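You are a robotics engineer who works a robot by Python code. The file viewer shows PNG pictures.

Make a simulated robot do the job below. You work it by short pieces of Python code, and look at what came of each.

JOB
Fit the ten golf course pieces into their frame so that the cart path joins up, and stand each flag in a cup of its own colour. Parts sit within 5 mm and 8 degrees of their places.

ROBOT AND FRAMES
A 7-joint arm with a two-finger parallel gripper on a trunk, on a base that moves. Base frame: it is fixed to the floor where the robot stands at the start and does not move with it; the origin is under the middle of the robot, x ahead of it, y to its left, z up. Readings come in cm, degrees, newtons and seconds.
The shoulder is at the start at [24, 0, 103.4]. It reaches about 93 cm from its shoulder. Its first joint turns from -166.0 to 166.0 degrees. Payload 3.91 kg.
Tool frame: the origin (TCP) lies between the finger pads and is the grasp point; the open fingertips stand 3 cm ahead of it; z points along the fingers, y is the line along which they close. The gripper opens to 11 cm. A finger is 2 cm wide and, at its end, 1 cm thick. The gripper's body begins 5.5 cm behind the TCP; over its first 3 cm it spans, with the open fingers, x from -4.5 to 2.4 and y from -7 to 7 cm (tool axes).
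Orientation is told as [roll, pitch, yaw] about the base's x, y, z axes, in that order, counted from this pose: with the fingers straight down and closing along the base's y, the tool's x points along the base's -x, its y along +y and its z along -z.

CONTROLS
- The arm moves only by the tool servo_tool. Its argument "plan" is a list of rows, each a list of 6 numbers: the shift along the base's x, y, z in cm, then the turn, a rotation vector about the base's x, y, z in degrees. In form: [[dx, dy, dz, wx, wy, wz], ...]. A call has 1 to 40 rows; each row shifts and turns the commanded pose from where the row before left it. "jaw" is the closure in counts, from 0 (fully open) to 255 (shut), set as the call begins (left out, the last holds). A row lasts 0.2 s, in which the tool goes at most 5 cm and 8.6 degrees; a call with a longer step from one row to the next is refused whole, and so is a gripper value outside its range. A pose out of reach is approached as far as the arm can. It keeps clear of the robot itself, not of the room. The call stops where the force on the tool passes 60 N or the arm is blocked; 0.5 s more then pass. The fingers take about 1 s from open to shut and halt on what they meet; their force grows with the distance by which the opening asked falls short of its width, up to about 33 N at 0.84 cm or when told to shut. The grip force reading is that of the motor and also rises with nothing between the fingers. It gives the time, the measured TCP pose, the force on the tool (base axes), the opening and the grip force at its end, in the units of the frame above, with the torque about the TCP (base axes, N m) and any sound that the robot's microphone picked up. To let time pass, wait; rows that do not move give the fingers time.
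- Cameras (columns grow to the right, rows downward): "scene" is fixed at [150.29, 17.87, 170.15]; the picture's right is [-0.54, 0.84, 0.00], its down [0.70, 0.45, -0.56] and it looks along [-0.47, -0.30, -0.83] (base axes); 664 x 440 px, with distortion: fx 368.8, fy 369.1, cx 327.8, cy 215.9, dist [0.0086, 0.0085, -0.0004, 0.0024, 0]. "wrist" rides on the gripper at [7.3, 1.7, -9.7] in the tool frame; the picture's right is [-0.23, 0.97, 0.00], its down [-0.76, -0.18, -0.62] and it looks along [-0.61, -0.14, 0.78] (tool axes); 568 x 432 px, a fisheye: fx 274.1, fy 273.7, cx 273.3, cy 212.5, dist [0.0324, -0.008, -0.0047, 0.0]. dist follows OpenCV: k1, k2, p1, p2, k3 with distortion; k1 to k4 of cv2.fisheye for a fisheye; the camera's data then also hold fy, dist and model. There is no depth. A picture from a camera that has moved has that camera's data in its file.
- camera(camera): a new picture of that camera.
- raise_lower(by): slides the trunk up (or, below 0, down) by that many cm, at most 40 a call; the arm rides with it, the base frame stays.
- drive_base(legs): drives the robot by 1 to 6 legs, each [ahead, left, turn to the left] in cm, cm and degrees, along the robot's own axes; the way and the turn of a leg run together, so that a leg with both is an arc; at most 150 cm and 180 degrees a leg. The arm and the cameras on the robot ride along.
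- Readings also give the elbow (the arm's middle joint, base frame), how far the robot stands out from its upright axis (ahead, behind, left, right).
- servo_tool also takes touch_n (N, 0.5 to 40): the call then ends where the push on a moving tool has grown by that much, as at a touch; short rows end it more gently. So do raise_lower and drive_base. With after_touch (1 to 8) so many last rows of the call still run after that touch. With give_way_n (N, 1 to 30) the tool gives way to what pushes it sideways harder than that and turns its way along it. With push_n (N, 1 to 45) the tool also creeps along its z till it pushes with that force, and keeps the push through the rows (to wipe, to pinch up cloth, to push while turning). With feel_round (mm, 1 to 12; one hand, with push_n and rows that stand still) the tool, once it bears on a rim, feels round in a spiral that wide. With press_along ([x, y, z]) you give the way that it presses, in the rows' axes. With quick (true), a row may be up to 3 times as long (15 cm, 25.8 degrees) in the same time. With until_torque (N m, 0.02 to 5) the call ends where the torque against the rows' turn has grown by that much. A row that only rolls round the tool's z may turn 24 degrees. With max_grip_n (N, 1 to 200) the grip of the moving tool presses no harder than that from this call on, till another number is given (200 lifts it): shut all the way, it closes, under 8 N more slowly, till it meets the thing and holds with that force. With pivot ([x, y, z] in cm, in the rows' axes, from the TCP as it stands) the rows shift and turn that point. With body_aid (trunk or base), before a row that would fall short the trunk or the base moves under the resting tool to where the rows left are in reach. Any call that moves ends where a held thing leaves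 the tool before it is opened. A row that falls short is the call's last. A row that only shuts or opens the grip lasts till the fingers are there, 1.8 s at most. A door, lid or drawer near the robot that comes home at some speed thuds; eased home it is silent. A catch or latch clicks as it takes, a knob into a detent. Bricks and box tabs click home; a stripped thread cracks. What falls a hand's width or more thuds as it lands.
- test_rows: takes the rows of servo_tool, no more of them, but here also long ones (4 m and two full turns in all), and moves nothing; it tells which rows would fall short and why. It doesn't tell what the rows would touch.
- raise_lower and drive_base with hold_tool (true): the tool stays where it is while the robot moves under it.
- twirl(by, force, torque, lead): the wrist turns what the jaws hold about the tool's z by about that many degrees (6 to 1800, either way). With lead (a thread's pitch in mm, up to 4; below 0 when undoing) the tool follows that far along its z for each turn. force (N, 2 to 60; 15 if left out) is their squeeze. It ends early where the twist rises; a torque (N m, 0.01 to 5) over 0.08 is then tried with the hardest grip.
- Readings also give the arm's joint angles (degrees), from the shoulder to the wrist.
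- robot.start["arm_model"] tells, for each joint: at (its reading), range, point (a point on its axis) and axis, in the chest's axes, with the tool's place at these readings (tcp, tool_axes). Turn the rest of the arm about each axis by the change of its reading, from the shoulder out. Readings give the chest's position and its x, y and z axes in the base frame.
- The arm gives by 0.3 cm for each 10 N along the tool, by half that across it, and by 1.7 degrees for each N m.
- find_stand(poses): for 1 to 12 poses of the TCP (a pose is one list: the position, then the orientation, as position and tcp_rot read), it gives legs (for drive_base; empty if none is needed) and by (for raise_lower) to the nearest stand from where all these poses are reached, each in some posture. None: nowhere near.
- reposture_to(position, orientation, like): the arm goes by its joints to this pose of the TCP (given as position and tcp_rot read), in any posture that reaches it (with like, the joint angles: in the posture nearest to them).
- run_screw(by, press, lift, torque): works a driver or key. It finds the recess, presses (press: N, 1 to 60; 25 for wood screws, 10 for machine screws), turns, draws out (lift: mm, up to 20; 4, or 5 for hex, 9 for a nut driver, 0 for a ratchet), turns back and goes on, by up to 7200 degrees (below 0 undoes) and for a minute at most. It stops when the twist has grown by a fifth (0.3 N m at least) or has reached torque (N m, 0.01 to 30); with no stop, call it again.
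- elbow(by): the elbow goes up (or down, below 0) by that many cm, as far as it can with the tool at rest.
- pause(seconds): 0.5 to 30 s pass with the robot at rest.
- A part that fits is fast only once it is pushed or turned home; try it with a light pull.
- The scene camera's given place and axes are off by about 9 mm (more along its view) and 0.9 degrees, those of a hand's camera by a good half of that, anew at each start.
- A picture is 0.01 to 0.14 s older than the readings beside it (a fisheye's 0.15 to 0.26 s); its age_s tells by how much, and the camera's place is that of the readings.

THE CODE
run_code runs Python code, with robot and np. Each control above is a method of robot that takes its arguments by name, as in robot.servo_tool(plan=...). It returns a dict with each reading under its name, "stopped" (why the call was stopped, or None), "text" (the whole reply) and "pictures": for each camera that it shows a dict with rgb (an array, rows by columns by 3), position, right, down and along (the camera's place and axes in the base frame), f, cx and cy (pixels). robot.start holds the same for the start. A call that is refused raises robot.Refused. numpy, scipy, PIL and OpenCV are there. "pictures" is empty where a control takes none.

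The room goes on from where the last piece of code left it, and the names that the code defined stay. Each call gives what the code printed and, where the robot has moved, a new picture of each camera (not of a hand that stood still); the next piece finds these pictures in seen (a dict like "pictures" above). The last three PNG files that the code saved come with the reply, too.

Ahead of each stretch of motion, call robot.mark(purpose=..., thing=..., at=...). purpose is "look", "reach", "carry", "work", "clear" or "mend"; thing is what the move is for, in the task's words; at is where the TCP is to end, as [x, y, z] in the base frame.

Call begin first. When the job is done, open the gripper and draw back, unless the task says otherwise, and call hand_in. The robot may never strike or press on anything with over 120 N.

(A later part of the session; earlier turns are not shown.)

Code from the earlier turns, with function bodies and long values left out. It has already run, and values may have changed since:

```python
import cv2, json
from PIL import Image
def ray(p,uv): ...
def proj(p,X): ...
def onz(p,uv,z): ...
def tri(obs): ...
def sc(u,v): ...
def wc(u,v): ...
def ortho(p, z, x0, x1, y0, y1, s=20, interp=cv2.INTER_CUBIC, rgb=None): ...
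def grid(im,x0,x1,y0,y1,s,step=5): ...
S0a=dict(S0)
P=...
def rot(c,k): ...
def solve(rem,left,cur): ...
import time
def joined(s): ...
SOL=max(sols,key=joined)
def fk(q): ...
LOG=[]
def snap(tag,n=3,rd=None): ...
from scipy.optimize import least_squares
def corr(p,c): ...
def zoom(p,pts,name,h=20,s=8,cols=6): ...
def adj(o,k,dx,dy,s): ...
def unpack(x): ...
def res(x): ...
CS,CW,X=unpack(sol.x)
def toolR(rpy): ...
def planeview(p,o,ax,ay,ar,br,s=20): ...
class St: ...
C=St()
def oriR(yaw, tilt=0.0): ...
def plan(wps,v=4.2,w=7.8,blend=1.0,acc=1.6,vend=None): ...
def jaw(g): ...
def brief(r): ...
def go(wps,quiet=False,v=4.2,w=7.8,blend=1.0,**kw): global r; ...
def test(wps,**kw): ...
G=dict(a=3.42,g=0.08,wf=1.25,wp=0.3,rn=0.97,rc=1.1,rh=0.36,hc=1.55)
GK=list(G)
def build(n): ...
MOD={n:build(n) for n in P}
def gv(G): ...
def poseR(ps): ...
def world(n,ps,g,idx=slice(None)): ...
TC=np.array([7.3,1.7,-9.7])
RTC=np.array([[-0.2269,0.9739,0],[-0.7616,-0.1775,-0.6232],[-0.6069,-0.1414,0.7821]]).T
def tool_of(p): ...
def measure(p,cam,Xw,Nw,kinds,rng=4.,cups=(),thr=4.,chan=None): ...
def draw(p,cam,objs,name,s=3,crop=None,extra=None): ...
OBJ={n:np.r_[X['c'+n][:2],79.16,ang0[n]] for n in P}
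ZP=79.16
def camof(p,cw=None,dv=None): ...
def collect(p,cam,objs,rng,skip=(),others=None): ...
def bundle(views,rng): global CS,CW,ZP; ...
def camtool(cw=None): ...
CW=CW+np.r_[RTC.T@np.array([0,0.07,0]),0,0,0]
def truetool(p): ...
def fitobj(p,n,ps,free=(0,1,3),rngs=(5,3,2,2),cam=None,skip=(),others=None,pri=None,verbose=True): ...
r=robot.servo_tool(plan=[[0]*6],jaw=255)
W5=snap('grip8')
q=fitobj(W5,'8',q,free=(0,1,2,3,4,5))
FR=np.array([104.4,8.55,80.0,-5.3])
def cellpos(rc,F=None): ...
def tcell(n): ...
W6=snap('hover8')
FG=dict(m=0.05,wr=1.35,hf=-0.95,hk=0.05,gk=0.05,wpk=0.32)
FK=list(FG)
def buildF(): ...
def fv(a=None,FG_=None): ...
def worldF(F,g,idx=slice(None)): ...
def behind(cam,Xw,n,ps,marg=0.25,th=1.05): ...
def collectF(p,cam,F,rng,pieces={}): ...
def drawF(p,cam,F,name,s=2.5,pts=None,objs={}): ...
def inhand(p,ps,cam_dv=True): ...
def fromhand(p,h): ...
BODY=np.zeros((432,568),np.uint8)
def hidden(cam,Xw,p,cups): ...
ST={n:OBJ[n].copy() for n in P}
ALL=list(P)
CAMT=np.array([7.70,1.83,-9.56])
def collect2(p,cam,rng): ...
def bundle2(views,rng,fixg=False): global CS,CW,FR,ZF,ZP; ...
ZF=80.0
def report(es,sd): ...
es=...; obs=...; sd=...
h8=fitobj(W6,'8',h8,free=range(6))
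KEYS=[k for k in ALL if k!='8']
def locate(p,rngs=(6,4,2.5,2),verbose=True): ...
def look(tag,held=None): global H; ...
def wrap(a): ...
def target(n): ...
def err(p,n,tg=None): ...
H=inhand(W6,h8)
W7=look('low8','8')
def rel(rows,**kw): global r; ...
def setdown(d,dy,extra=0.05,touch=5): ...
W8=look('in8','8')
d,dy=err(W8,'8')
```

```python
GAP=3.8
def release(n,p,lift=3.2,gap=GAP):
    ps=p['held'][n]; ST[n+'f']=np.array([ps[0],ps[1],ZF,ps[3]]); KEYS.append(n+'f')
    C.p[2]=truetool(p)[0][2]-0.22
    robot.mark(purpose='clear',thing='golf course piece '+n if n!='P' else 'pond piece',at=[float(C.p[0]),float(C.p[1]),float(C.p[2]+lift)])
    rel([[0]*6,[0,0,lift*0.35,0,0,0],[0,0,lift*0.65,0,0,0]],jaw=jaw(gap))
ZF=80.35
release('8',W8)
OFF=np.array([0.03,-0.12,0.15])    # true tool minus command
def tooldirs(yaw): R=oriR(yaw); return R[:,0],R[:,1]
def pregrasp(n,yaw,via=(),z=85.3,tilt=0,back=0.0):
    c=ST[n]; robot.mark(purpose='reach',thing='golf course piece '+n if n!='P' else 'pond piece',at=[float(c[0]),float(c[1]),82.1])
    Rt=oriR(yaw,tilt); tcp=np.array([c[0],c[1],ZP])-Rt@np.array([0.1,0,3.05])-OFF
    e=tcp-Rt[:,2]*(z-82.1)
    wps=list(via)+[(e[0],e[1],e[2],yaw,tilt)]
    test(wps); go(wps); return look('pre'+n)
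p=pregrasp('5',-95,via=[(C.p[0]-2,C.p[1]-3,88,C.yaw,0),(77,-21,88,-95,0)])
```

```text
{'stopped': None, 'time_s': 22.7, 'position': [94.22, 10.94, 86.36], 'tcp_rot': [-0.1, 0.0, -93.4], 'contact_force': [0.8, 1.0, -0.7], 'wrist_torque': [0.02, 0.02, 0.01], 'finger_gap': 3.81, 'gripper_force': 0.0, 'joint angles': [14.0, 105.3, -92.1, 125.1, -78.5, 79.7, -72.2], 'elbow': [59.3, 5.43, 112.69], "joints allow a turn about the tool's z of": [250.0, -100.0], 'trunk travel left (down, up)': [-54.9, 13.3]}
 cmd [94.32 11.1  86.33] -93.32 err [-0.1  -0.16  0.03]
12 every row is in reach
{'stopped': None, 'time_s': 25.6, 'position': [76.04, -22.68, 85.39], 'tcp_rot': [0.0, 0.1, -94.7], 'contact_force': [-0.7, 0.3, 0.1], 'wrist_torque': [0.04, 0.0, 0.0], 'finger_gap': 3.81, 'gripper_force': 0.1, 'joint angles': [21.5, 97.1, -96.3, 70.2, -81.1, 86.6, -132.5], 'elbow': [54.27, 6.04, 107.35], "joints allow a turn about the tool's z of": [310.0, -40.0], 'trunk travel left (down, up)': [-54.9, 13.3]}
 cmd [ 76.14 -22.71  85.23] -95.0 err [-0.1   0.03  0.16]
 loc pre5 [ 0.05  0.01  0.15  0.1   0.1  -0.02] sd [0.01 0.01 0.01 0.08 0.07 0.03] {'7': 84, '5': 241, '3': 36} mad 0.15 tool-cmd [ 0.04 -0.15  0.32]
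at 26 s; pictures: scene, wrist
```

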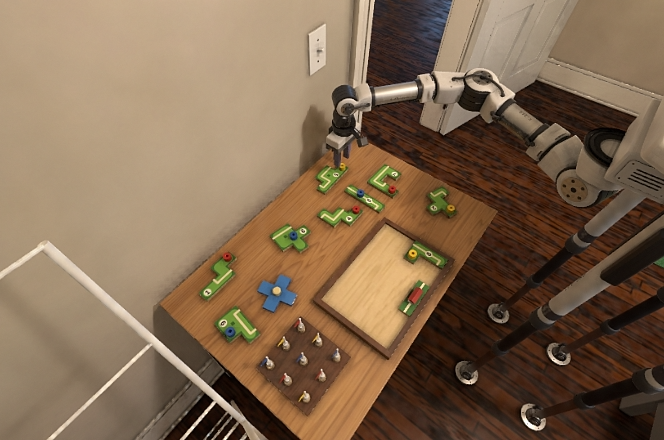

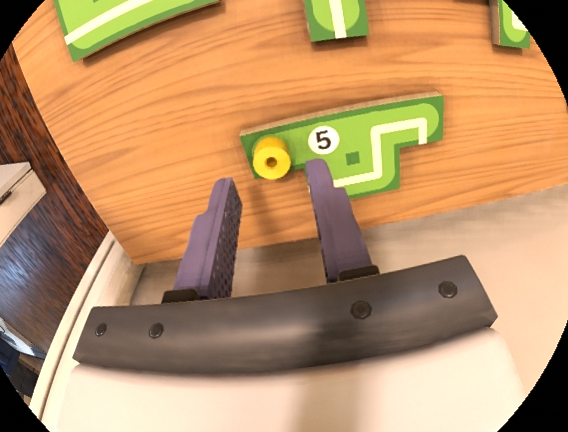

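```python
def nm(n): return 'golf course piece '+n if n!='P' else 'pond piece'
def grasp(n,p,aim=(0.05,0,3.0)):
    global H,r
    ps=fitobj(p,n,ST[n],free=(0,1,3),skip=('cupw',)); tp,Rt=truetool(p); cur=(ps[:3]-tp)@Rt
    mv=Rt@(cur-np.array(aim)); print(' cup in tool',cur.round(2),'move',mv.round(2))
    e=C.p+mv; go([(e[0],e[1],e[2],C.yaw,C.tilt)],v=2.0,quiet=True); print(' force',r['contact_force'])
    r=robot.servo_tool(plan=[[0]*6],jaw=255); print(' gap',r['finger_gap'],r['gripper_force'],r['mean force'])
    KEYS.remove(n); H=(np.array(aim,float),Rt.T@poseR(ps))
    return look('grip'+n,n)
def placepose(n,turn,dz,p):
    ps=p['held'][n]; tg=target(n); dy=wrap(tg[3]-ps[3]-turn)+turn
    yaw=C.yaw+dy; Rt=oriR(yaw,C.tilt); tcp=tg[:3]+[0,0,dz]-Rt@H[0]-OFF
    return (tcp[0],tcp[1],tcp[2],yaw,C.tilt)
g=grasp('5',p)
e=placepose('5',-180,1.6,g); print(e)
wps=[(C.p[0]+0.3,C.p[1]+0.8,86.8,C.yaw,0),(C.p[0]+4,C.p[1]+6,87.5,C.yaw-15,0),(e[0]-0.5,e[1]-0.5,87.3,e[3]+4,0),e]
test(wps)
```

```text
fit 5 [ 76.17 -22.73  79.13  -3.01   0.     0.  ] n 240 mad 0.13 inl 0.98
 cup in tool [ 0.12 -0.01  6.42] move [-0.01  0.07 -3.42]
 force [0.6, 0.2, 1.4]
 gap 2.09 33.0 [0.03, 0.21, 1.96]
 loc grip5 [ 0.13  0.02 -0.06  0.01  0.02 -0.03] sd [0.01 0.01 0.03 0.1  0.09 0.06] {'7': 70, '3': 33} mad 0.18 tool-cmd [ 0.1  -0.17  0.22]
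 fit 5 [ 76.21 -22.77  79.11  -2.18   0.14  -0.19] n 225 mad 0.14 inl 0.96
 in hand [ 0.03 -0.02  2.91]
(np.float64(110.3362869352013), np.float64(-0.21743732713331076), np.float64(84.7128012673075), np.float64(-277.9964042073158), np.float64(0.0))
27 every row is in reach
at 27 s; pictures: scene, wrist
```

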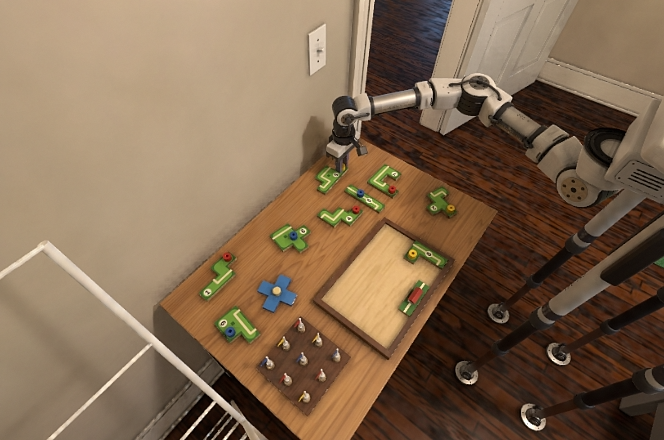

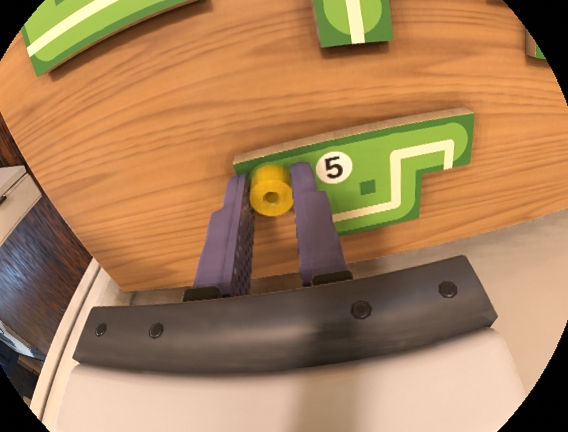

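```python
def carry(n,wps):
    e=wps[-1]; robot.mark(purpose='carry',thing=nm(n),at=[float(e[0]),float(e[1]),83.2])
    go(wps); p=look('hover'+n,n); return p
p=carry('5',wps); d,dy=err(p,'5')
def show(p,name='a.png'):
    ob=collect2(p,camof(p),2); F=[o for o in ob if o[0]=='F']
    objs={o[0][0]:ST[o[0]] for o in ob if o[0]!='F'}; objs.update({k:v for k,v in p['held'].items() if k in P})
    drawF(p,camof(p),FR,name,pts=F[0][1] if F else np.array([0]),objs=objs)
show(p)
```

```text
{'stopped': None, 'time_s': 33.3, 'position': [110.42, -0.22, 84.95], 'tcp_rot': [0.1, -0.2, 82.2], 'contact_force': [0.5, -0.1, -0.4], 'wrist_torque': [0.06, -0.03, -0.06], 'finger_gap': 2.09, 'gripper_force': 32.7, 'joint angles': [-14.3, 109.1, -110.2, 82.6, -67.3, 73.7, 92.7], 'elbow': [75.99, 6.23, 114.31], "joints allow a turn about the tool's z of": [90.0, -260.0], 'trunk travel left (down, up)': [-54.9, 13.3]}
 cmd [110.34  -0.22  84.71] -277.9964042073158 err [ 0.08 -0.    0.24]
 loc hover5 [ 0.22 -0.03 -0.06 -0.05 -0.1   0.29] sd [0.02 0.01 0.01 0.06 0.06 0.03] {'P': 51, '8f': 123, 'F': 118} mad 0.1 tool-cmd [ 0.14 -0.05  0.22]
 fit 5 [ 1.1049e+02 -3.2000e-01  8.2070e+01  1.7483e+02 -1.2000e-01  1.8000e-01] n 225 mad 0.24 inl 0.88
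 in hand [ 0.05 -0.02  2.87]
 to go: d [-0.11 -0.05 -1.72] turn -0.00 worst cell 0.12 lowest cell -0.03
at 33 s; pictures: scene, wrist, a.png
```

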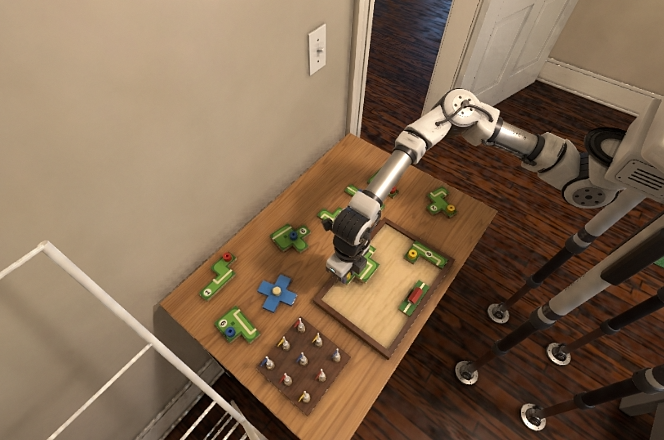

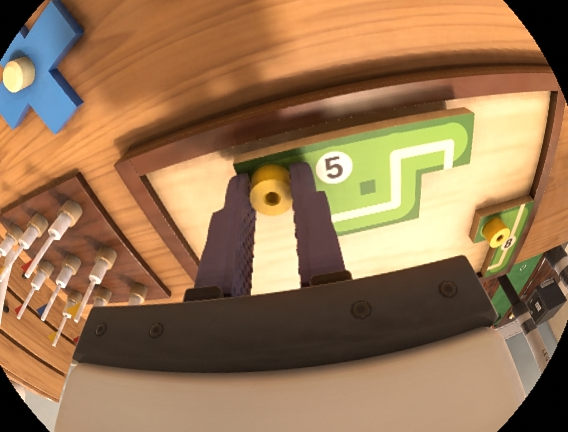

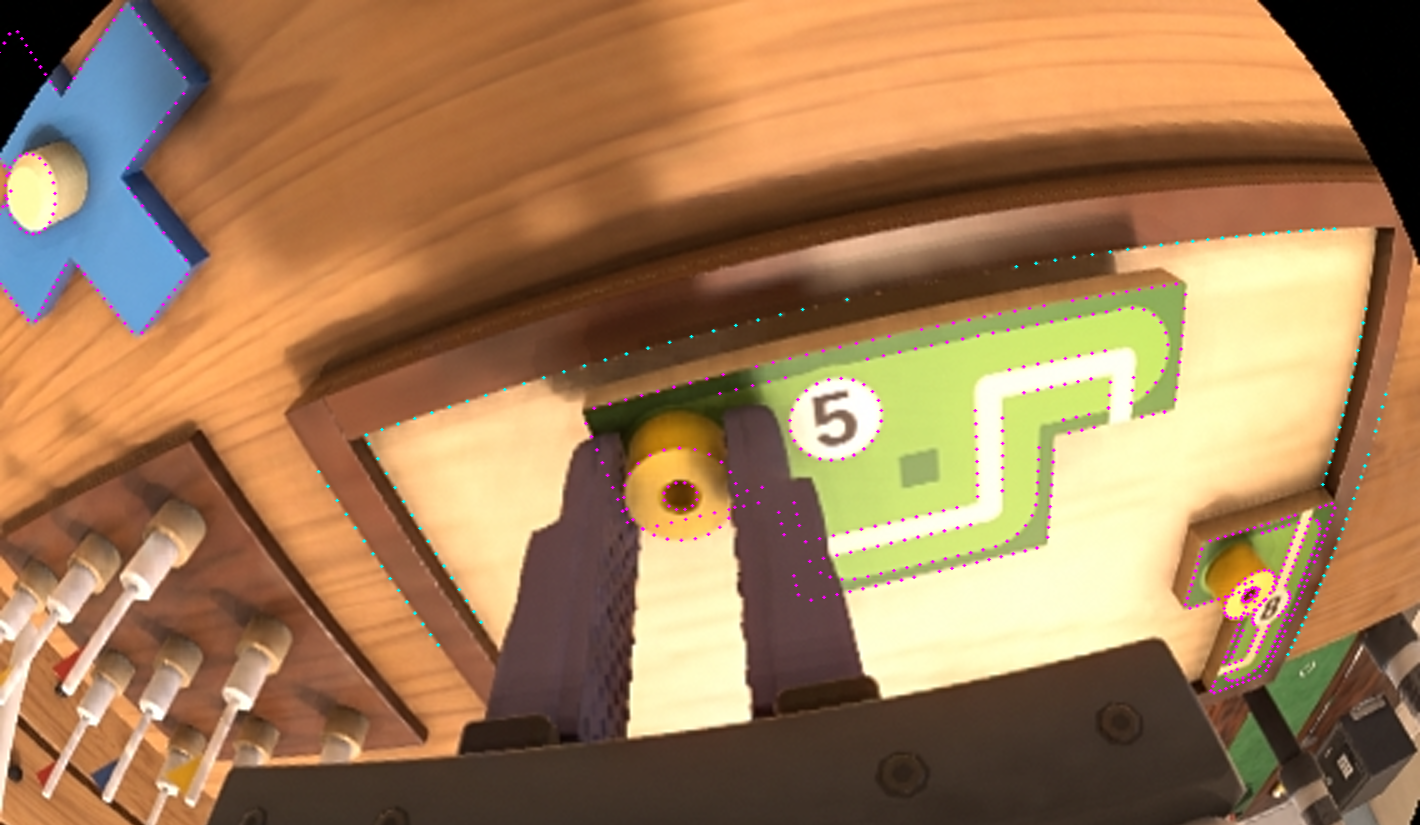

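```python
np.set_printoptions(suppress=True)
def rebundle(views=None,n=2):
    for _ in range(n): es,sd,obs=bundle2(views or [S0a]+LOG,2)
    report(es,sd)
def refit(p,n):
    global H
    ps=fitobj(p,n,fromhand(p,H),free=range(6),rngs=(3,2,2),skip=('cupw',)); H=inhand(p,ps); p['held']={n:ps}
t=time.time(); rebundle(); print(time.time()-t)
print(ST['8f'].round(2),target('8').round(2))
refit(p,'5'); d,dy=err(p,'5')
for x in LOG: 
    if 'cmd' in x: print(x['tag'],x['dv'].round(2),(truetool(x)[0]-x['cmd'][:3]).round(2),(truetool(x)[0]-x['reading']['position']).round(2))
```

```text
mad [(1457, 0.12), (267, 0.12), (499, 0.13), (1029, 0.1), (469, 0.13), (417, 0.12), (228, 0.13), (496, 0.1), (474, 0.12), (455, 0.1), (360, 0.14), (103, 0.16), (289, 0.09)]
CW [ 0.01 -0.41 -0.15 -0.08  0.09  0.25] sd [0.03 0.02 0.02 0.04 0.04 0.05] ZP 79.13 ZF 80.32
FR [104.24   8.72  80.1   -5.22] [0.04 0.04 0.04 0.06] {'m': 0.048, 'wr': 1.4, 'hf': -0.741, 'hk': 0.215, 'gk': 0.042, 'wpk': 0.307} [0.02 0.03 0.03 0.03 0.01 0.01]
{'a': 3.403, 'g': 0.055, 'wf': 1.254, 'wp': 0.317, 'rn': 0.986, 'rc': 1.115, 'rh': 0.341, 'hc': 1.452}
2.554077625274658
[94.16 11.4  80.32 -5.15] [94.23 11.34 80.32 -5.22]
 fit 5 [110.33  -0.3   82.04 174.75  -0.19   0.13] n 225 mad 0.24 inl 0.88
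 to go: d [-0.09 -0.07 -1.72] turn 0.03 worst cell 0.12 lowest cell -0.02
hover8 [-0.05 -0.17  0.03 -0.06 -0.   -0.07] [-0.08 -0.21  0.18] [-0.25 -0.19  0.21]
low8 [ 0.14 -0.13  0.16 -0.01  0.02 -0.05] [-0.02 -0.13  0.22] [-0.   -0.18  0.19]
in8 [-0.03  0.11 -0.07  0.03 -0.03 -0.01] [-0.08 -0.12  0.31] [-0.06  0.01  0.01]
pre5 [ 0.    0.03  0.13  0.06  0.05 -0.01] [-0.01 -0.13  0.29] [ 0.09 -0.16  0.13]
grip5 [ 0.08  0.03 -0.08 -0.01 -0.01 -0.03] [ 0.05 -0.16  0.2 ] [ 0.03 -0.19 -0.02]
hover5 [ 0.04 -0.01 -0.09 -0.01 -0.06  0.15] [-0.03 -0.03  0.19] [-0.11 -0.03 -0.04]
at 33 s; pictures: none, as the robot has not moved
```

```python
OFF=np.array([-0.03,-0.12,0.21])
def setdown(d,dy,extra=0.08,touch=4):
    dz=d[2]-extra; a=max(dz+1.25,-0.5) if dz<-1.4 else -0.1; rest=dz-a
    return rel([[d[0],d[1],a,0,0,dy],[0,0,rest*0.3,0,0,0],[0,0,rest*0.35,0,0,0],[0,0,rest*0.25,0,0,0],[0,0,rest*0.1,0,0,0]],touch_n=touch)
setdown(d,dy)
p=look('in5','5'); d,dy=err(p,'5')
```

```text
{'stopped': None, 'time_s': 34.5, 'position': [110.28, -0.33, 83.25], 'tcp_rot': [0.1, -0.1, 82.2], 'contact_force': [0.1, 0.2, 2.7], 'wrist_torque': [-0.01, 0.0, 0.0], 'finger_gap': 2.09, 'gripper_force': 33.0, 'joint angles': [-14.4, 107.9, -111.3, 82.8, -68.4, 72.4, 92.9], 'elbow': [76.25, 5.84, 113.63], "joints allow a turn about the tool's z of": [90.0, -260.0], 'trunk travel left (down, up)': [-54.9, 13.3]}
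 cmd [110.25  -0.29  82.91] -277.96 err [ 0.03 -0.04  0.34]
 loc in5 [-0.14 -0.05  0.04  0.03  0.07 -0.05] sd [0.02 0.01 0.01 0.05 0.06 0.03] {'P': 44, '8f': 121, 'F': 85} mad 0.07 tool-cmd [-0.1  -0.12  0.36]
 fit 5 [110.17  -0.47  80.42 174.68  -0.08   0.13] n 226 mad 0.28 inl 0.91
 in hand [ 0.07 -0.04  2.85]
 to go: d [ 0.07  0.1  -0.1 ] turn 0.10 worst cell 0.12 lowest cell -0.02
at 35 s; pictures: scene, wrist
```

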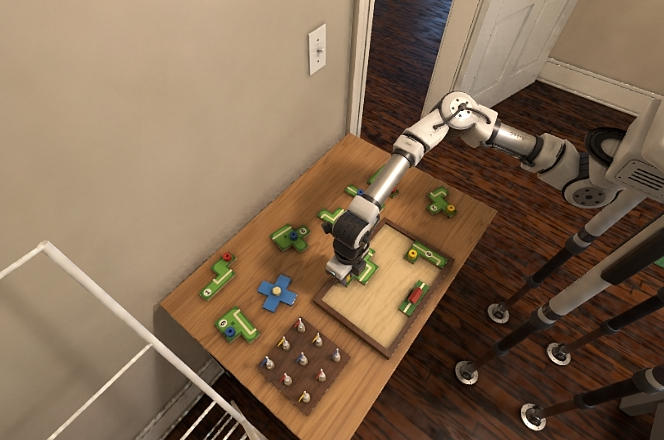

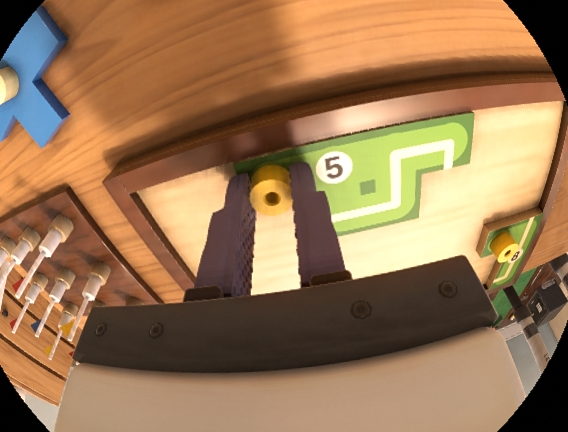

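```python
rel([[0.09,0.07,0.06,0,0,0.05]])
p=look('in5b','5'); d,dy=err(p,'5')
```

```text
{'stopped': None, 'time_s': 34.8, 'position': [110.29, -0.33, 83.25], 'tcp_rot': [0.1, -0.1, 82.2], 'contact_force': [-3.2, 0.4, 2.6], 'wrist_torque': [-0.06, 0.01, -0.02], 'finger_gap': 2.09, 'gripper_force': 33.5, 'joint angles': [-14.4, 107.9, -111.3, 82.8, -68.4, 72.5, 92.9], 'elbow': [76.25, 5.84, 113.63], "joints allow a turn about the tool's z of": [90.0, -260.0], 'trunk travel left (down, up)': [-54.9, 13.3]}
 cmd [110.34  -0.22  82.97] -277.91 err [-0.05 -0.11  0.28]
 loc in5b [-0.14 -0.04  0.01 -0.04 -0.03 -0.04] sd [0.02 0.01 0.01 0.05 0.06 0.03] {'P': 44, '8f': 121, 'F': 83} mad 0.08 tool-cmd [-0.18 -0.18  0.27]
 fit 5 [110.18  -0.48  80.4  174.68  -0.04   0.21] n 226 mad 0.3 inl 0.9
 in hand [ 0.08 -0.04  2.84]
 to go: d [ 0.06  0.1  -0.08] turn 0.10 worst cell 0.12 lowest cell -0.04
at 35 s; pictures: scene, wrist
```

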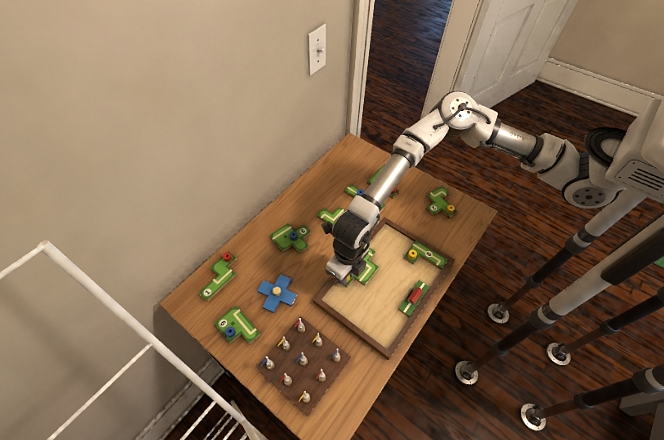

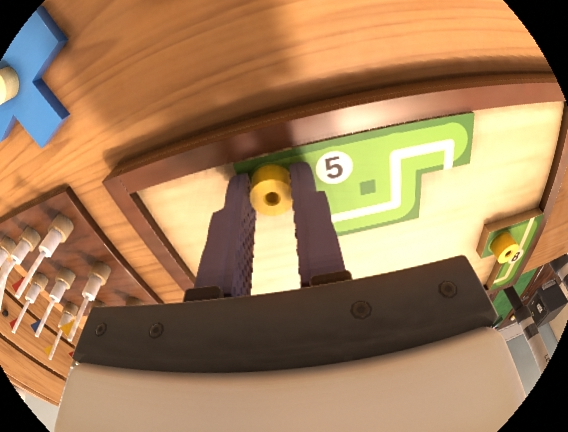

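```python
rel([[-0.02,0.01,0.14,0,0,0]])
p=look('in5c','5'); d,dy=err(p,'5')
```

```text
{'stopped': None, 'time_s': 35.2, 'position': [110.31, -0.37, 83.27], 'tcp_rot': [0.2, -0.1, 82.2], 'contact_force': [-0.5, -0.3, 0.4], 'wrist_torque': [-0.05, 0.02, 0.02], 'finger_gap': 2.09, 'gripper_force': 33.1, 'joint angles': [-14.5, 107.9, -111.3, 82.7, -68.4, 72.5, 92.9], 'elbow': [76.24, 5.94, 113.33], "joints allow a turn about the tool's z of": [90.0, -260.0], 'trunk travel left (down, up)': [-54.9, 13.3]}
 cmd [110.32  -0.21  83.11] -277.91 err [-0.01 -0.16  0.16]
 loc in5c [-0.05 -0.01  0.08 -0.02 -0.01 -0.04] sd [0.02 0.01 0.01 0.05 0.06 0.03] {'P': 45, '8f': 121, 'F': 81} mad 0.07 tool-cmd [-0.15 -0.19  0.13]
 fit 5 [110.19  -0.47  80.4  174.66   0.01   0.17] n 226 mad 0.28 inl 0.91
 in hand [ 0.08 -0.04  2.84]
 to go: d [ 0.05  0.1  -0.08] turn 0.12 worst cell 0.11 lowest cell -0.03
at 35 s; pictures: scene, wrist
```

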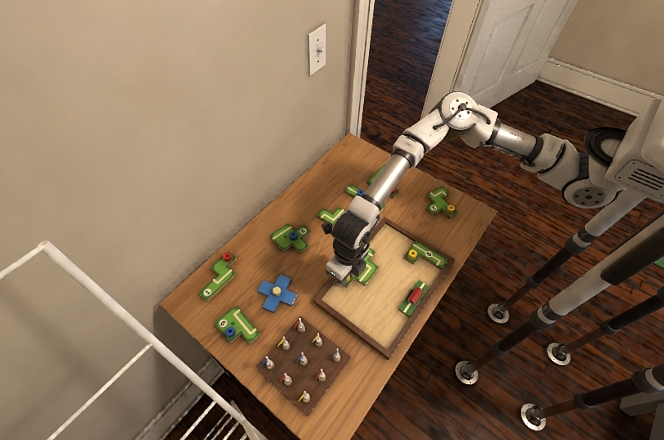

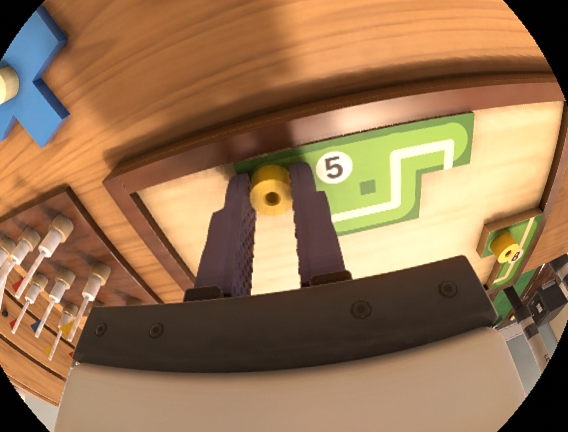

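```python
def release(n,p,lift=3.2,gap=GAP):
    ps=p['held'][n]; ST[n+'f']=np.array([ps[0],ps[1],ZF,ps[3]]); KEYS.append(n+'f')
    if r['stopped']: C.p[2]=truetool(p)[0][2]-0.22
    robot.mark(purpose='clear',thing=nm(n),at=[float(C.p[0]),float(C.p[1]),float(C.p[2]+lift)])
    rel([[0]*6,[0,0,lift*0.35,0,0,0],[0,0,lift*0.65,0,0,0]],jaw=jaw(gap))
release('5',p)
p=pregrasp('3',-276,via=[(C.p[0]-3,C.p[1]-1,87.3,C.yaw,0),(85,-11,87,-276,0)])
h5=[x for x in LOG if x['tag']=='hover5'][0]
Image.fromarray(h5['rgb'][165:365,0:180]).resize((1080,1200),Image.LANCZOS).save('a.png')
Image.fromarray(S0a['rgb'][305:420,250:360]).resize((1100,1150),Image.LANCZOS).save('b.png')
```

```text
{'stopped': None, 'time_s': 36.7, 'position': [110.46, -0.21, 86.42], 'tcp_rot': [0.1, -0.1, 82.2], 'contact_force': [-0.7, -0.4, -0.4], 'wrist_torque': [-0.05, 0.02, -0.04], 'finger_gap': 3.81, 'gripper_force': 0.0, 'joint angles': [-13.9, 110.4, -109.1, 82.7, -66.4, 75.0, 92.4], 'elbow': [75.88, 6.34, 115.09], "joints allow a turn about the tool's z of": [90.0, -260.0], 'trunk travel left (down, up)': [-54.9, 13.3]}
 cmd [110.32  -0.21  86.31] -277.91 err [ 0.14 -0.    0.11]
9 every row is in reach
{'stopped': None, 'time_s': 39.1, 'position': [82.53, -11.92, 85.27], 'tcp_rot': [-0.2, 0.0, 84.0], 'contact_force': [-0.6, 0.7, 0.2], 'wrist_torque': [0.0, 0.02, 0.0], 'finger_gap': 3.81, 'gripper_force': 0.0, 'joint angles': [24.7, 106.8, -102.4, 95.7, -73.9, 76.3, 68.0], 'elbow': [52.98, 7.81, 113.32], "joints allow a turn about the tool's z of": [110.0, -240.0], 'trunk travel left (down, up)': [-54.9, 13.3]}
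 cmd [ 82.54 -11.7   85.17] -276.0 err [-0.01 -0.22  0.1 ]
 loc pre3 [ 0.   -0.04 -0.2   0.05 -0.07 -0.03] sd [0.   0.01 0.01 0.06 0.02 0.02] {'7': 282, '9': 103, '4': 213, '3': 226, 'P': 34, 'F': 19} mad 0.18 tool-cmd [-0.16 -0.29  0.01]
at 39 s; pictures: scene, wrist, a.png, b.png
```

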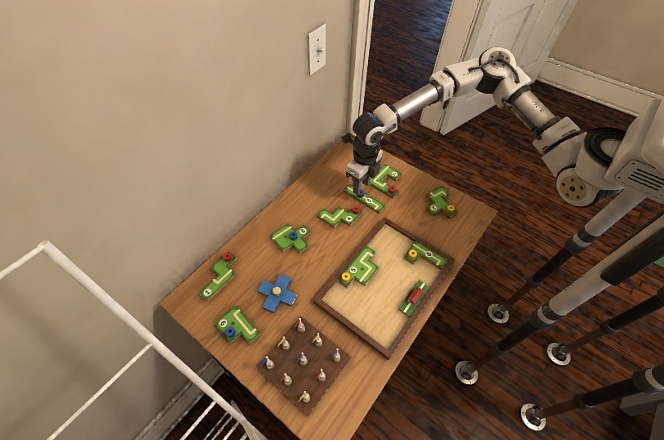

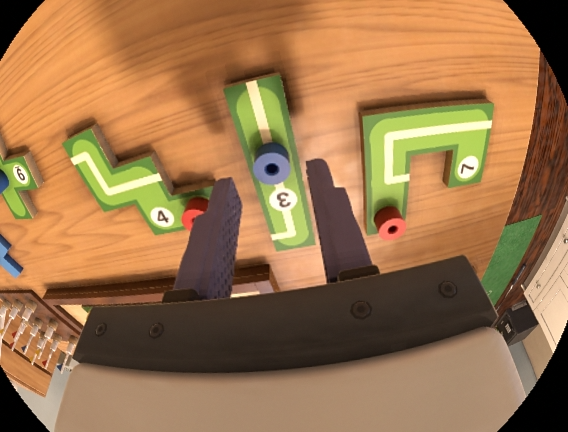

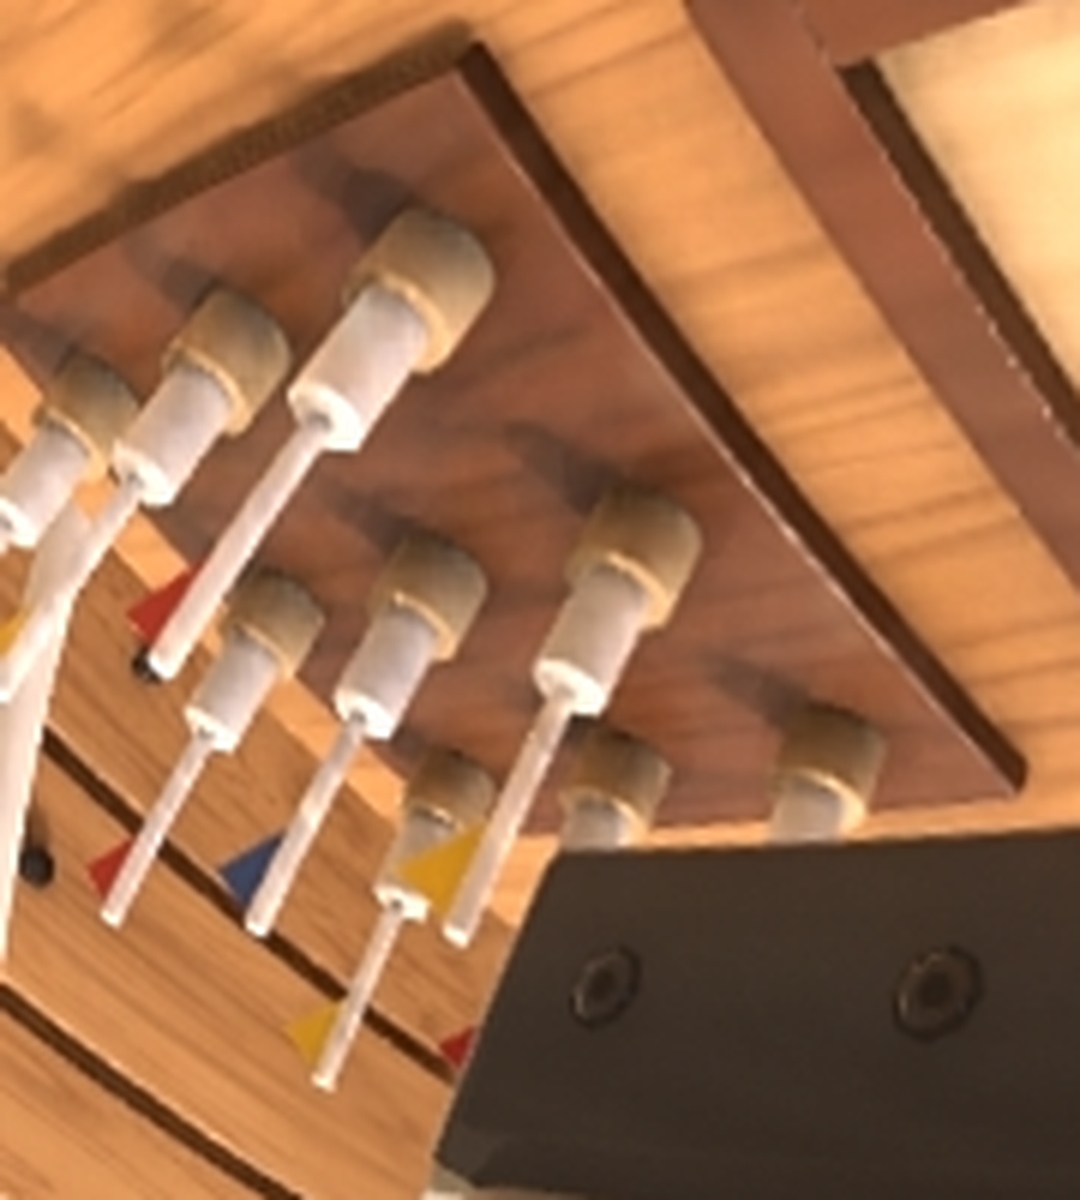

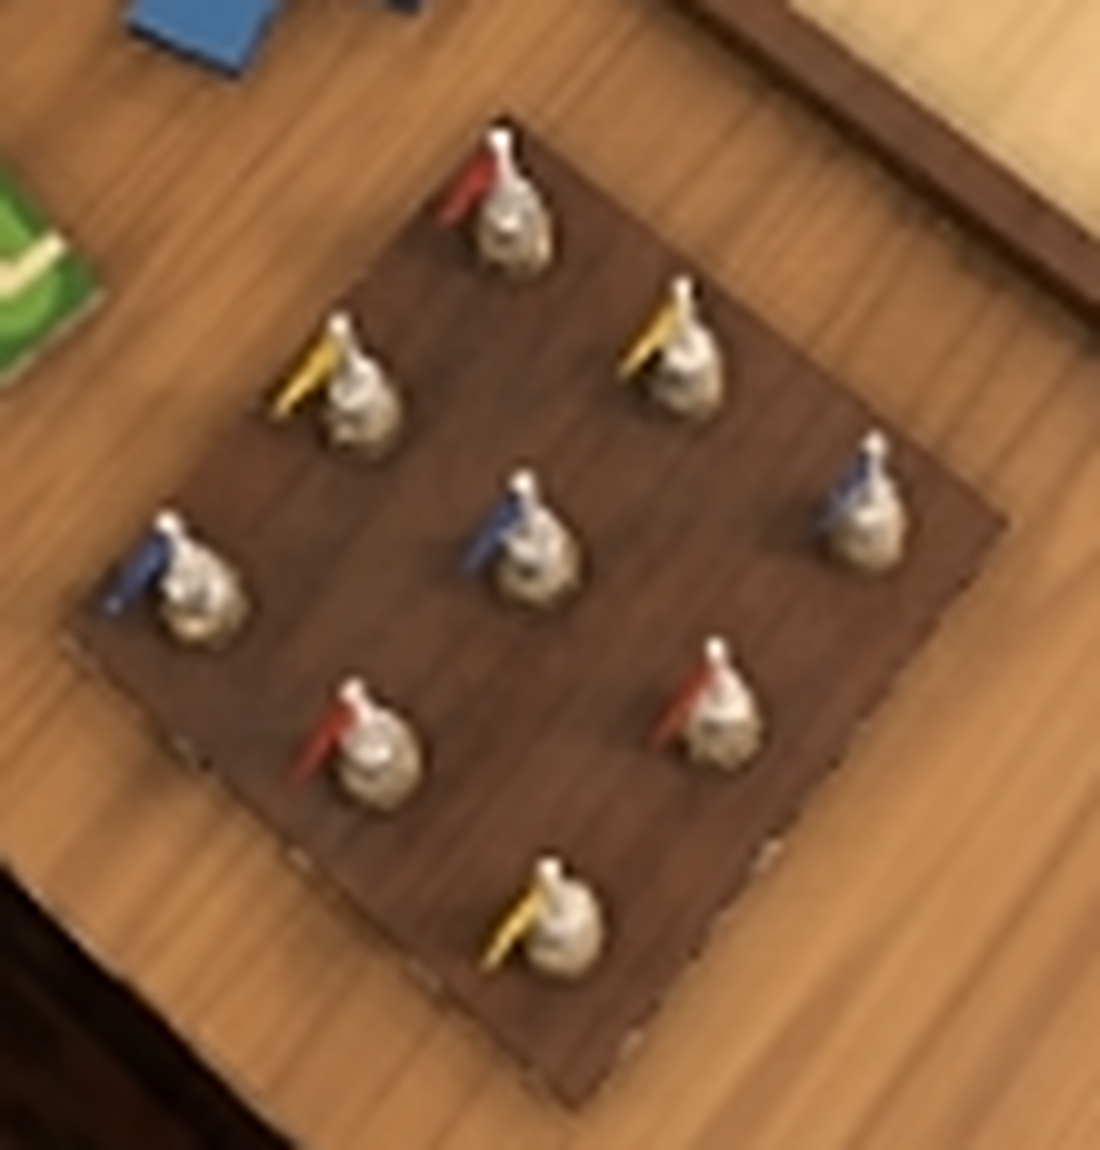

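```python
Sc=corr(S0a,CS); c5=camof(h5)
fs=lambda u,v:(250+(u+.5)/10-.5,305+(v+.5)/10-.5); fw=lambda u,v:((u+.5)/6-.5,165+(v+.5)/6-.5)
for a,b in [((498,140),(160,668)),((682,291),(456,936)),((521,483),(257,926)),((351,690),(111,916)),((548,870),(323,1082))]:
    print(tri([(Sc,fs(*a)),(c5,fw(*b))]))
g=grasp('3',p,aim=(0.05,0,3.1))
e=placepose('3',180,1.6,g); print(np.round(e,2))
wps=[(C.p[0]+0.3,C.p[1]+0.2,87,C.yaw,0),(e[0]-3,e[1]-1.5,87.6,e[3]-5,0),e]
test(wps)
```

```text
(array([127.53685512,  -2.66024371,  86.52531768]), [array([-0., -0.]), array([0., 0.])])
(array([128.1050227 ,   2.85181151,  86.50505071]), [array([-0.1, -0. ]), array([0.2, 0.1])])
(array([133.53228003,   2.25332023,  86.46672023]), [array([0.1, 0. ]), array([-0.1, -0.1])])
(array([139.0138736 ,   1.68279499,  86.46891914]), [array([0., 0.]), array([-0., -0.])])
(array([139.59581115,   7.19736979,  86.47733264]), [array([-0.1, -0. ]), array([0.1, 0.1])])
 fit 3 [ 82.5  -11.92  79.13  -6.06   0.     0.  ] n 226 mad 0.11 inl 0.95
 cup in tool [-0.07 -0.08  6.05] move [ 0.11  0.12 -2.95]
 force [0.1, -0.6, -0.8]
 gap 2.1 33.2 [0.02, 0.09, 0.02]
 loc grip3 [-0.   -0.11 -0.04  0.02 -0.02 -0.05] sd [0.01 0.01 0.01 0.06 0.03 0.02] {'7': 300, '9': 45, '4': 221, 'P': 13, 'F': 30} mad 0.17 tool-cmd [-0.1  -0.31  0.1 ]
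 fit 3 [ 82.6  -11.91  79.1   -5.58  -0.03  -1.14] n 136 mad 0.16 inl 0.93
 in hand [ 0.01 -0.05  3.23]
[117.71   5.89  84.94 -95.64   0.  ]
27 every row is in reach
at 41 s; pictures: scene, wrist
```

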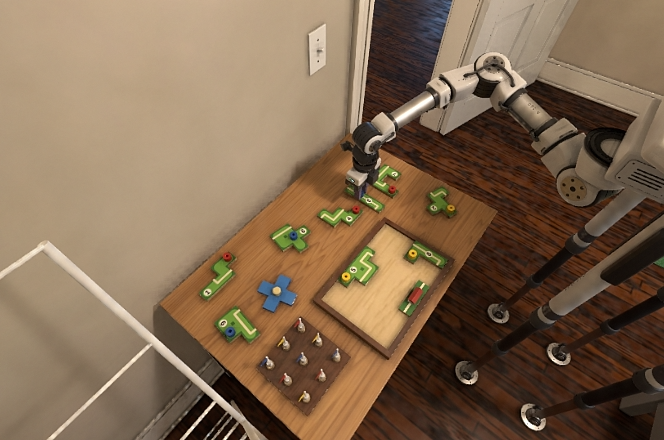

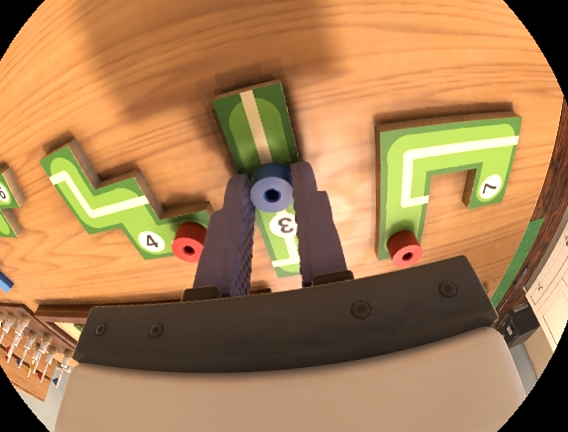

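```python
p=carry('3',wps); rebundle(); refit(p,'3'); d,dy=err(p,'3'); show(p)
for k in ST:
    if len(k)>1: print(k,(ST[k]-target(k[0]))[:2].round(2),round(wrap(ST[k][3]-target(k[0])[3]),2))
```

```text
{'stopped': None, 'time_s': 47.0, 'position': [117.8, 5.78, 85.17], 'tcp_rot': [-0.2, -0.1, -95.7], 'contact_force': [0.9, 0.5, -0.2], 'wrist_torque': [-0.03, -0.04, 0.0], 'finger_gap': 2.09, 'gripper_force': 33.7, 'joint angles': [-23.1, 96.4, -94.8, 77.1, -82.7, 87.0, -79.7], 'elbow': [81.56, 6.45, 107.37], "joints allow a turn about the tool's z of": [260.0, -90.0], 'trunk travel left (down, up)': [-54.9, 13.3]}
 cmd [117.71   5.89  84.94] -95.64106161693269 err [ 0.09 -0.11  0.23]
 loc hover3 [ 0.03 -0.08  0.07  0.23  0.03 -0.05] sd [0.02 0.01 0.01 0.05 0.02 0.04] {'7': 119, '6': 83, '8f': 16, '5f': 131, 'F': 139} mad 0.23 tool-cmd [-0.09 -0.15  0.31]
 fit 3 [117.57   5.76  82.01 174.73  -0.03  -0.25] n 134 mad 0.18 inl 0.92
 in hand [ 0.01 -0.05  3.24]
mad [(1458, 0.12), (269, 0.12), (505, 0.12), (1032, 0.1), (469, 0.13), (418, 0.13), (228, 0.13), (495, 0.1), (476, 0.11), (455, 0.1), (361, 0.15), (103, 0.16), (291, 0.1), (250, 0.07), (248, 0.07), (246, 0.07), (878, 0.13), (608, 0.13), (488, 0.11)]
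CW [ 0.02 -0.43 -0.16 -0.07  0.09  0.24] sd [0.02 0.02 0.01 0.03 0.03 0.04] ZP 79.13 ZF 80.33
FR [104.27   8.74  80.08  -5.2 ] [0.02 0.02 0.03 0.05] {'m': 0.055, 'wr': 1.399, 'hf': -0.743, 'hk': 0.231, 'gk': 0.047, 'wpk': 0.307} [0.02 0.02 0.02 0.03 0.01 0.01]
{'a': 3.404, 'g': 0.054, 'wf': 1.256, 'wp': 0.319, 'rn': 0.991, 'rc': 1.115, 'rh': 0.359, 'hc': 1.456}
 fit 3 [117.57   5.83  81.93 174.81   0.12  -1.32] n 131 mad 0.16 inl 0.95
 to go: d [ 0.11 -0.02 -1.6 ] turn -0.02 worst cell 0.11 lowest cell -0.01
8f [-0.03 -0.  ] 0.18
5f [0.02 0.05] 0.08
at 47 s; pictures: scene, wrist, a.png
```

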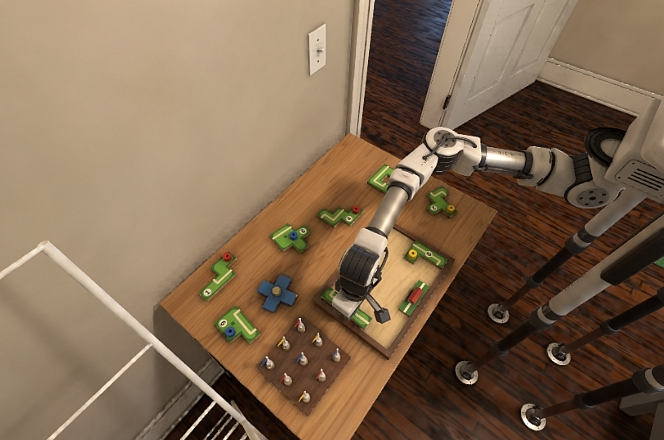

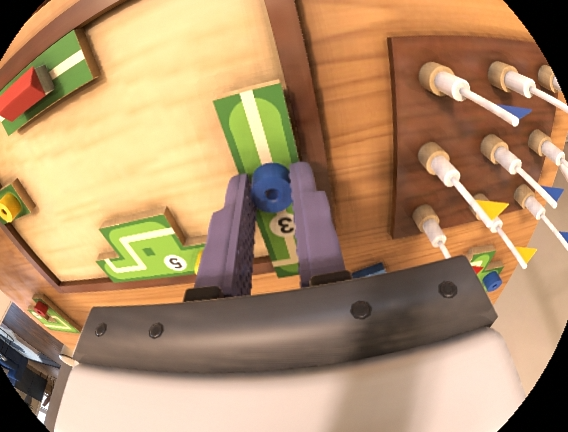

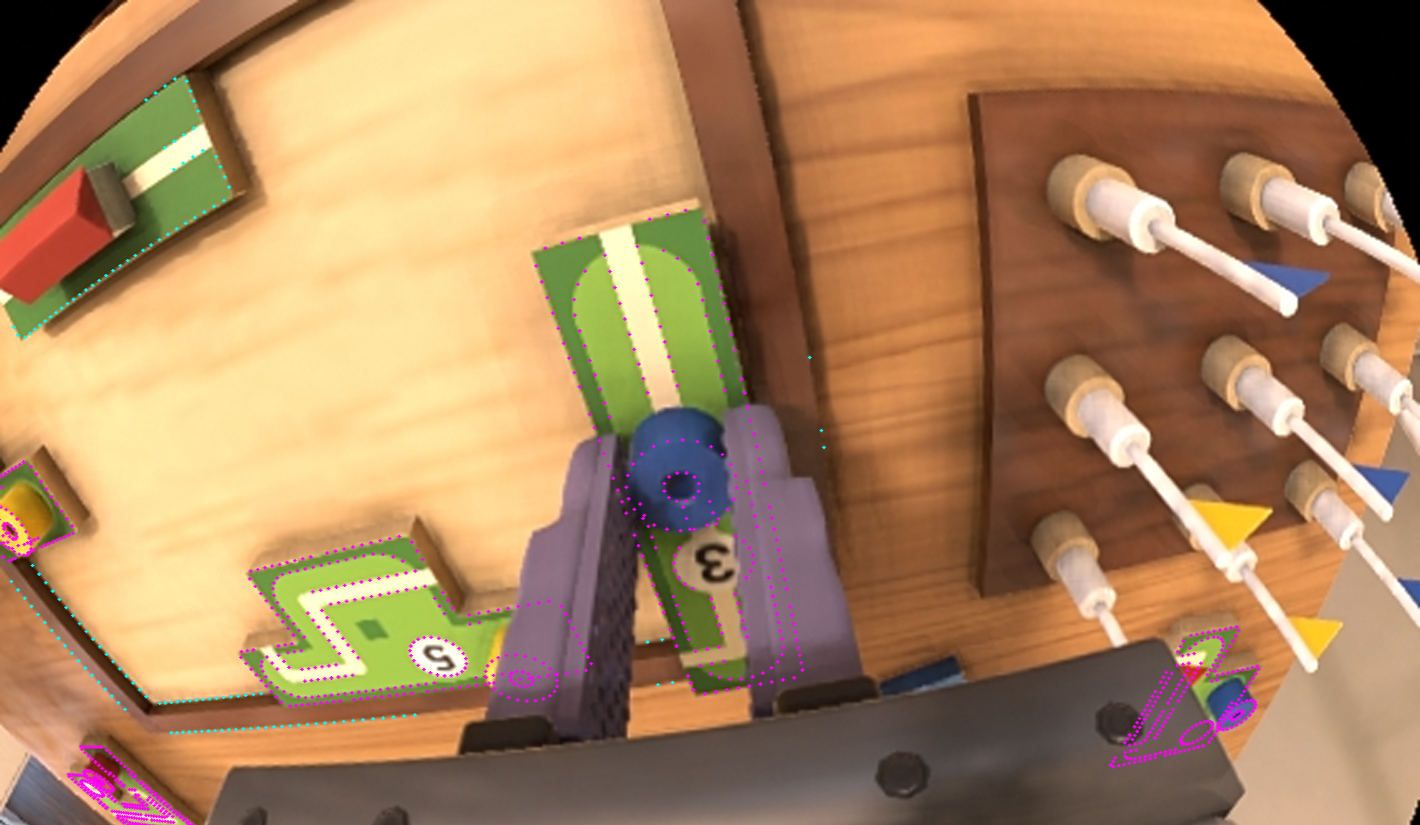

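```python
setdown(d,dy,extra=0.03)
p=look('in3','3'); d,dy=err(p,'3')
```

```text
{'stopped': None, 'time_s': 48.3, 'position': [117.66, 5.72, 83.4], 'tcp_rot': [-0.1, 0.0, -95.4], 'contact_force': [0.1, 0.1, 0.2], 'wrist_torque': [0.03, 0.02, -0.02], 'finger_gap': 2.09, 'gripper_force': 33.0, 'joint angles': [-23.2, 95.2, -95.7, 77.1, -83.7, 85.8, -80.1], 'elbow': [81.72, 6.55, 106.03], "joints allow a turn about the tool's z of": [250.0, -90.0], 'trunk travel left (down, up)': [-54.9, 13.3]}
 cmd [117.82   5.87  83.31] -95.66 err [-0.16 -0.15  0.09]
 loc in3 [ 0.1   0.02 -0.04 -0.03  0.12 -0.04] sd [0.02 0.01 0.01 0.05 0.02 0.03] {'7': 121, '6': 75, '5f': 130, 'F': 110} mad 0.12 tool-cmd [-0.12 -0.16  0.31]
 fit 3 [117.67   5.75  80.38 175.12  -0.08  -1.42] n 131 mad 0.19 inl 0.91
 in hand [ 0.03 -0.03  3.24]
 to go: d [ 0.01  0.07 -0.05] turn -0.32 worst cell 0.08 lowest cell -0.01
at 48 s; pictures: scene, wrist
```

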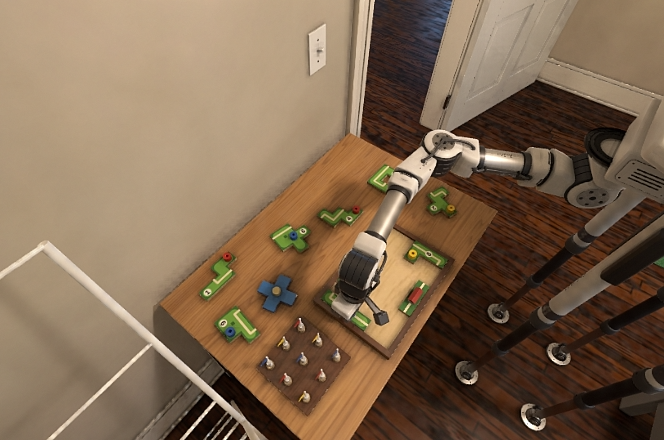

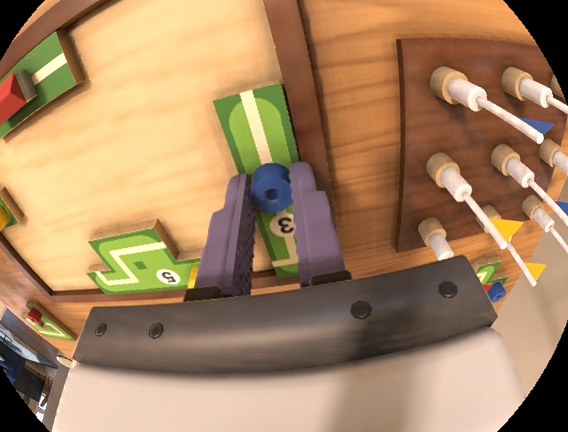

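```python
release('3',p)
p=pregrasp('4',-95,via=[(C.p[0]-3,C.p[1]-1.5,87.3,C.yaw,0),(91,-9,86.8,-95,0)])
g=grasp('4',p,aim=(0.05,0,3.08))
e=placepose('4',0,1.6,g); print(np.round(e,2))
wps=[(C.p[0]+0.3,C.p[1]+0.2,86.8,C.yaw,0),(e[0]-1,e[1]-1,87.2,e[3],0),e]
test(wps)
```

```text
{'stopped': None, 'time_s': 50.2, 'position': [117.76, 5.77, 86.76], 'tcp_rot': [-0.1, 0.0, -95.4], 'contact_force': [-0.7, -0.8, 0.8], 'wrist_torque': [0.01, 0.0, 0.0], 'finger_gap': 3.8, 'gripper_force': 0.0, 'joint angles': [-23.2, 97.5, -93.8, 76.7, -81.8, 88.1, -80.4], 'elbow': [81.53, 7.06, 107.74], "joints allow a turn about the tool's z of": [260.0, -90.0], 'trunk travel left (down, up)': [-54.9, 13.3]}
 cmd [117.82   5.87  86.51] -95.66 err [-0.06 -0.1   0.25]
10 every row is in reach
{'stopped': None, 'time_s': 52.6, 'position': [88.79, -9.93, 85.28], 'tcp_rot': [0.1, -0.1, -94.9], 'contact_force': [1.3, 0.4, 0.8], 'wrist_torque': [-0.02, 0.01, 0.02], 'finger_gap': 3.8, 'gripper_force': 0.1, 'joint angles': [18.6, 97.0, -93.1, 94.8, -83.3, 86.2, -104.6], 'elbow': [56.12, 5.45, 107.73], "joints allow a turn about the tool's z of": [280.0, -60.0], 'trunk travel left (down, up)': [-54.9, 13.3]}
 cmd [88.87 -9.72 85.17] -95.0 err [-0.08 -0.21  0.11]
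 loc pre4 [ 0.26  0.05  0.06 -0.04  0.03  0.11] sd [0.01 0.01 0.01 0.06 0.03 0.02] {'7': 307, '9': 262, '4': 186, '1': 24} mad 0.12 tool-cmd [ 0.15 -0.19  0.36]
 fit 4 [88.85 -9.75 79.13 -5.44  0.    0.  ] n 186 mad 0.17 inl 0.95
 cup in tool [ 0.16 -0.21  6.4 ] move [-0.18  0.12 -3.32]
 force [0.7, -0.2, -0.1]
 gap 2.07 33.2 [0.2, -0.07, 0.34]
 loc grip4 [ 0.02 -0.01 -0.09 -0.07 -0.03 -0.03] sd [0.02 0.01 0.01 0.06 0.03 0.03] {'7': 306, '9': 260} mad 0.11 tool-cmd [-0.01 -0.19  0.2 ]
 fit 4 [88.66 -9.81 79.07 -4.45  0.03 -0.23] n 190 mad 0.17 inl 0.95
 in hand [-0.02 -0.02  2.97]
[107.57   6.87  84.7  -95.75   0.  ]
10 every row is in reach
at 55 s; pictures: scene, wrist
```

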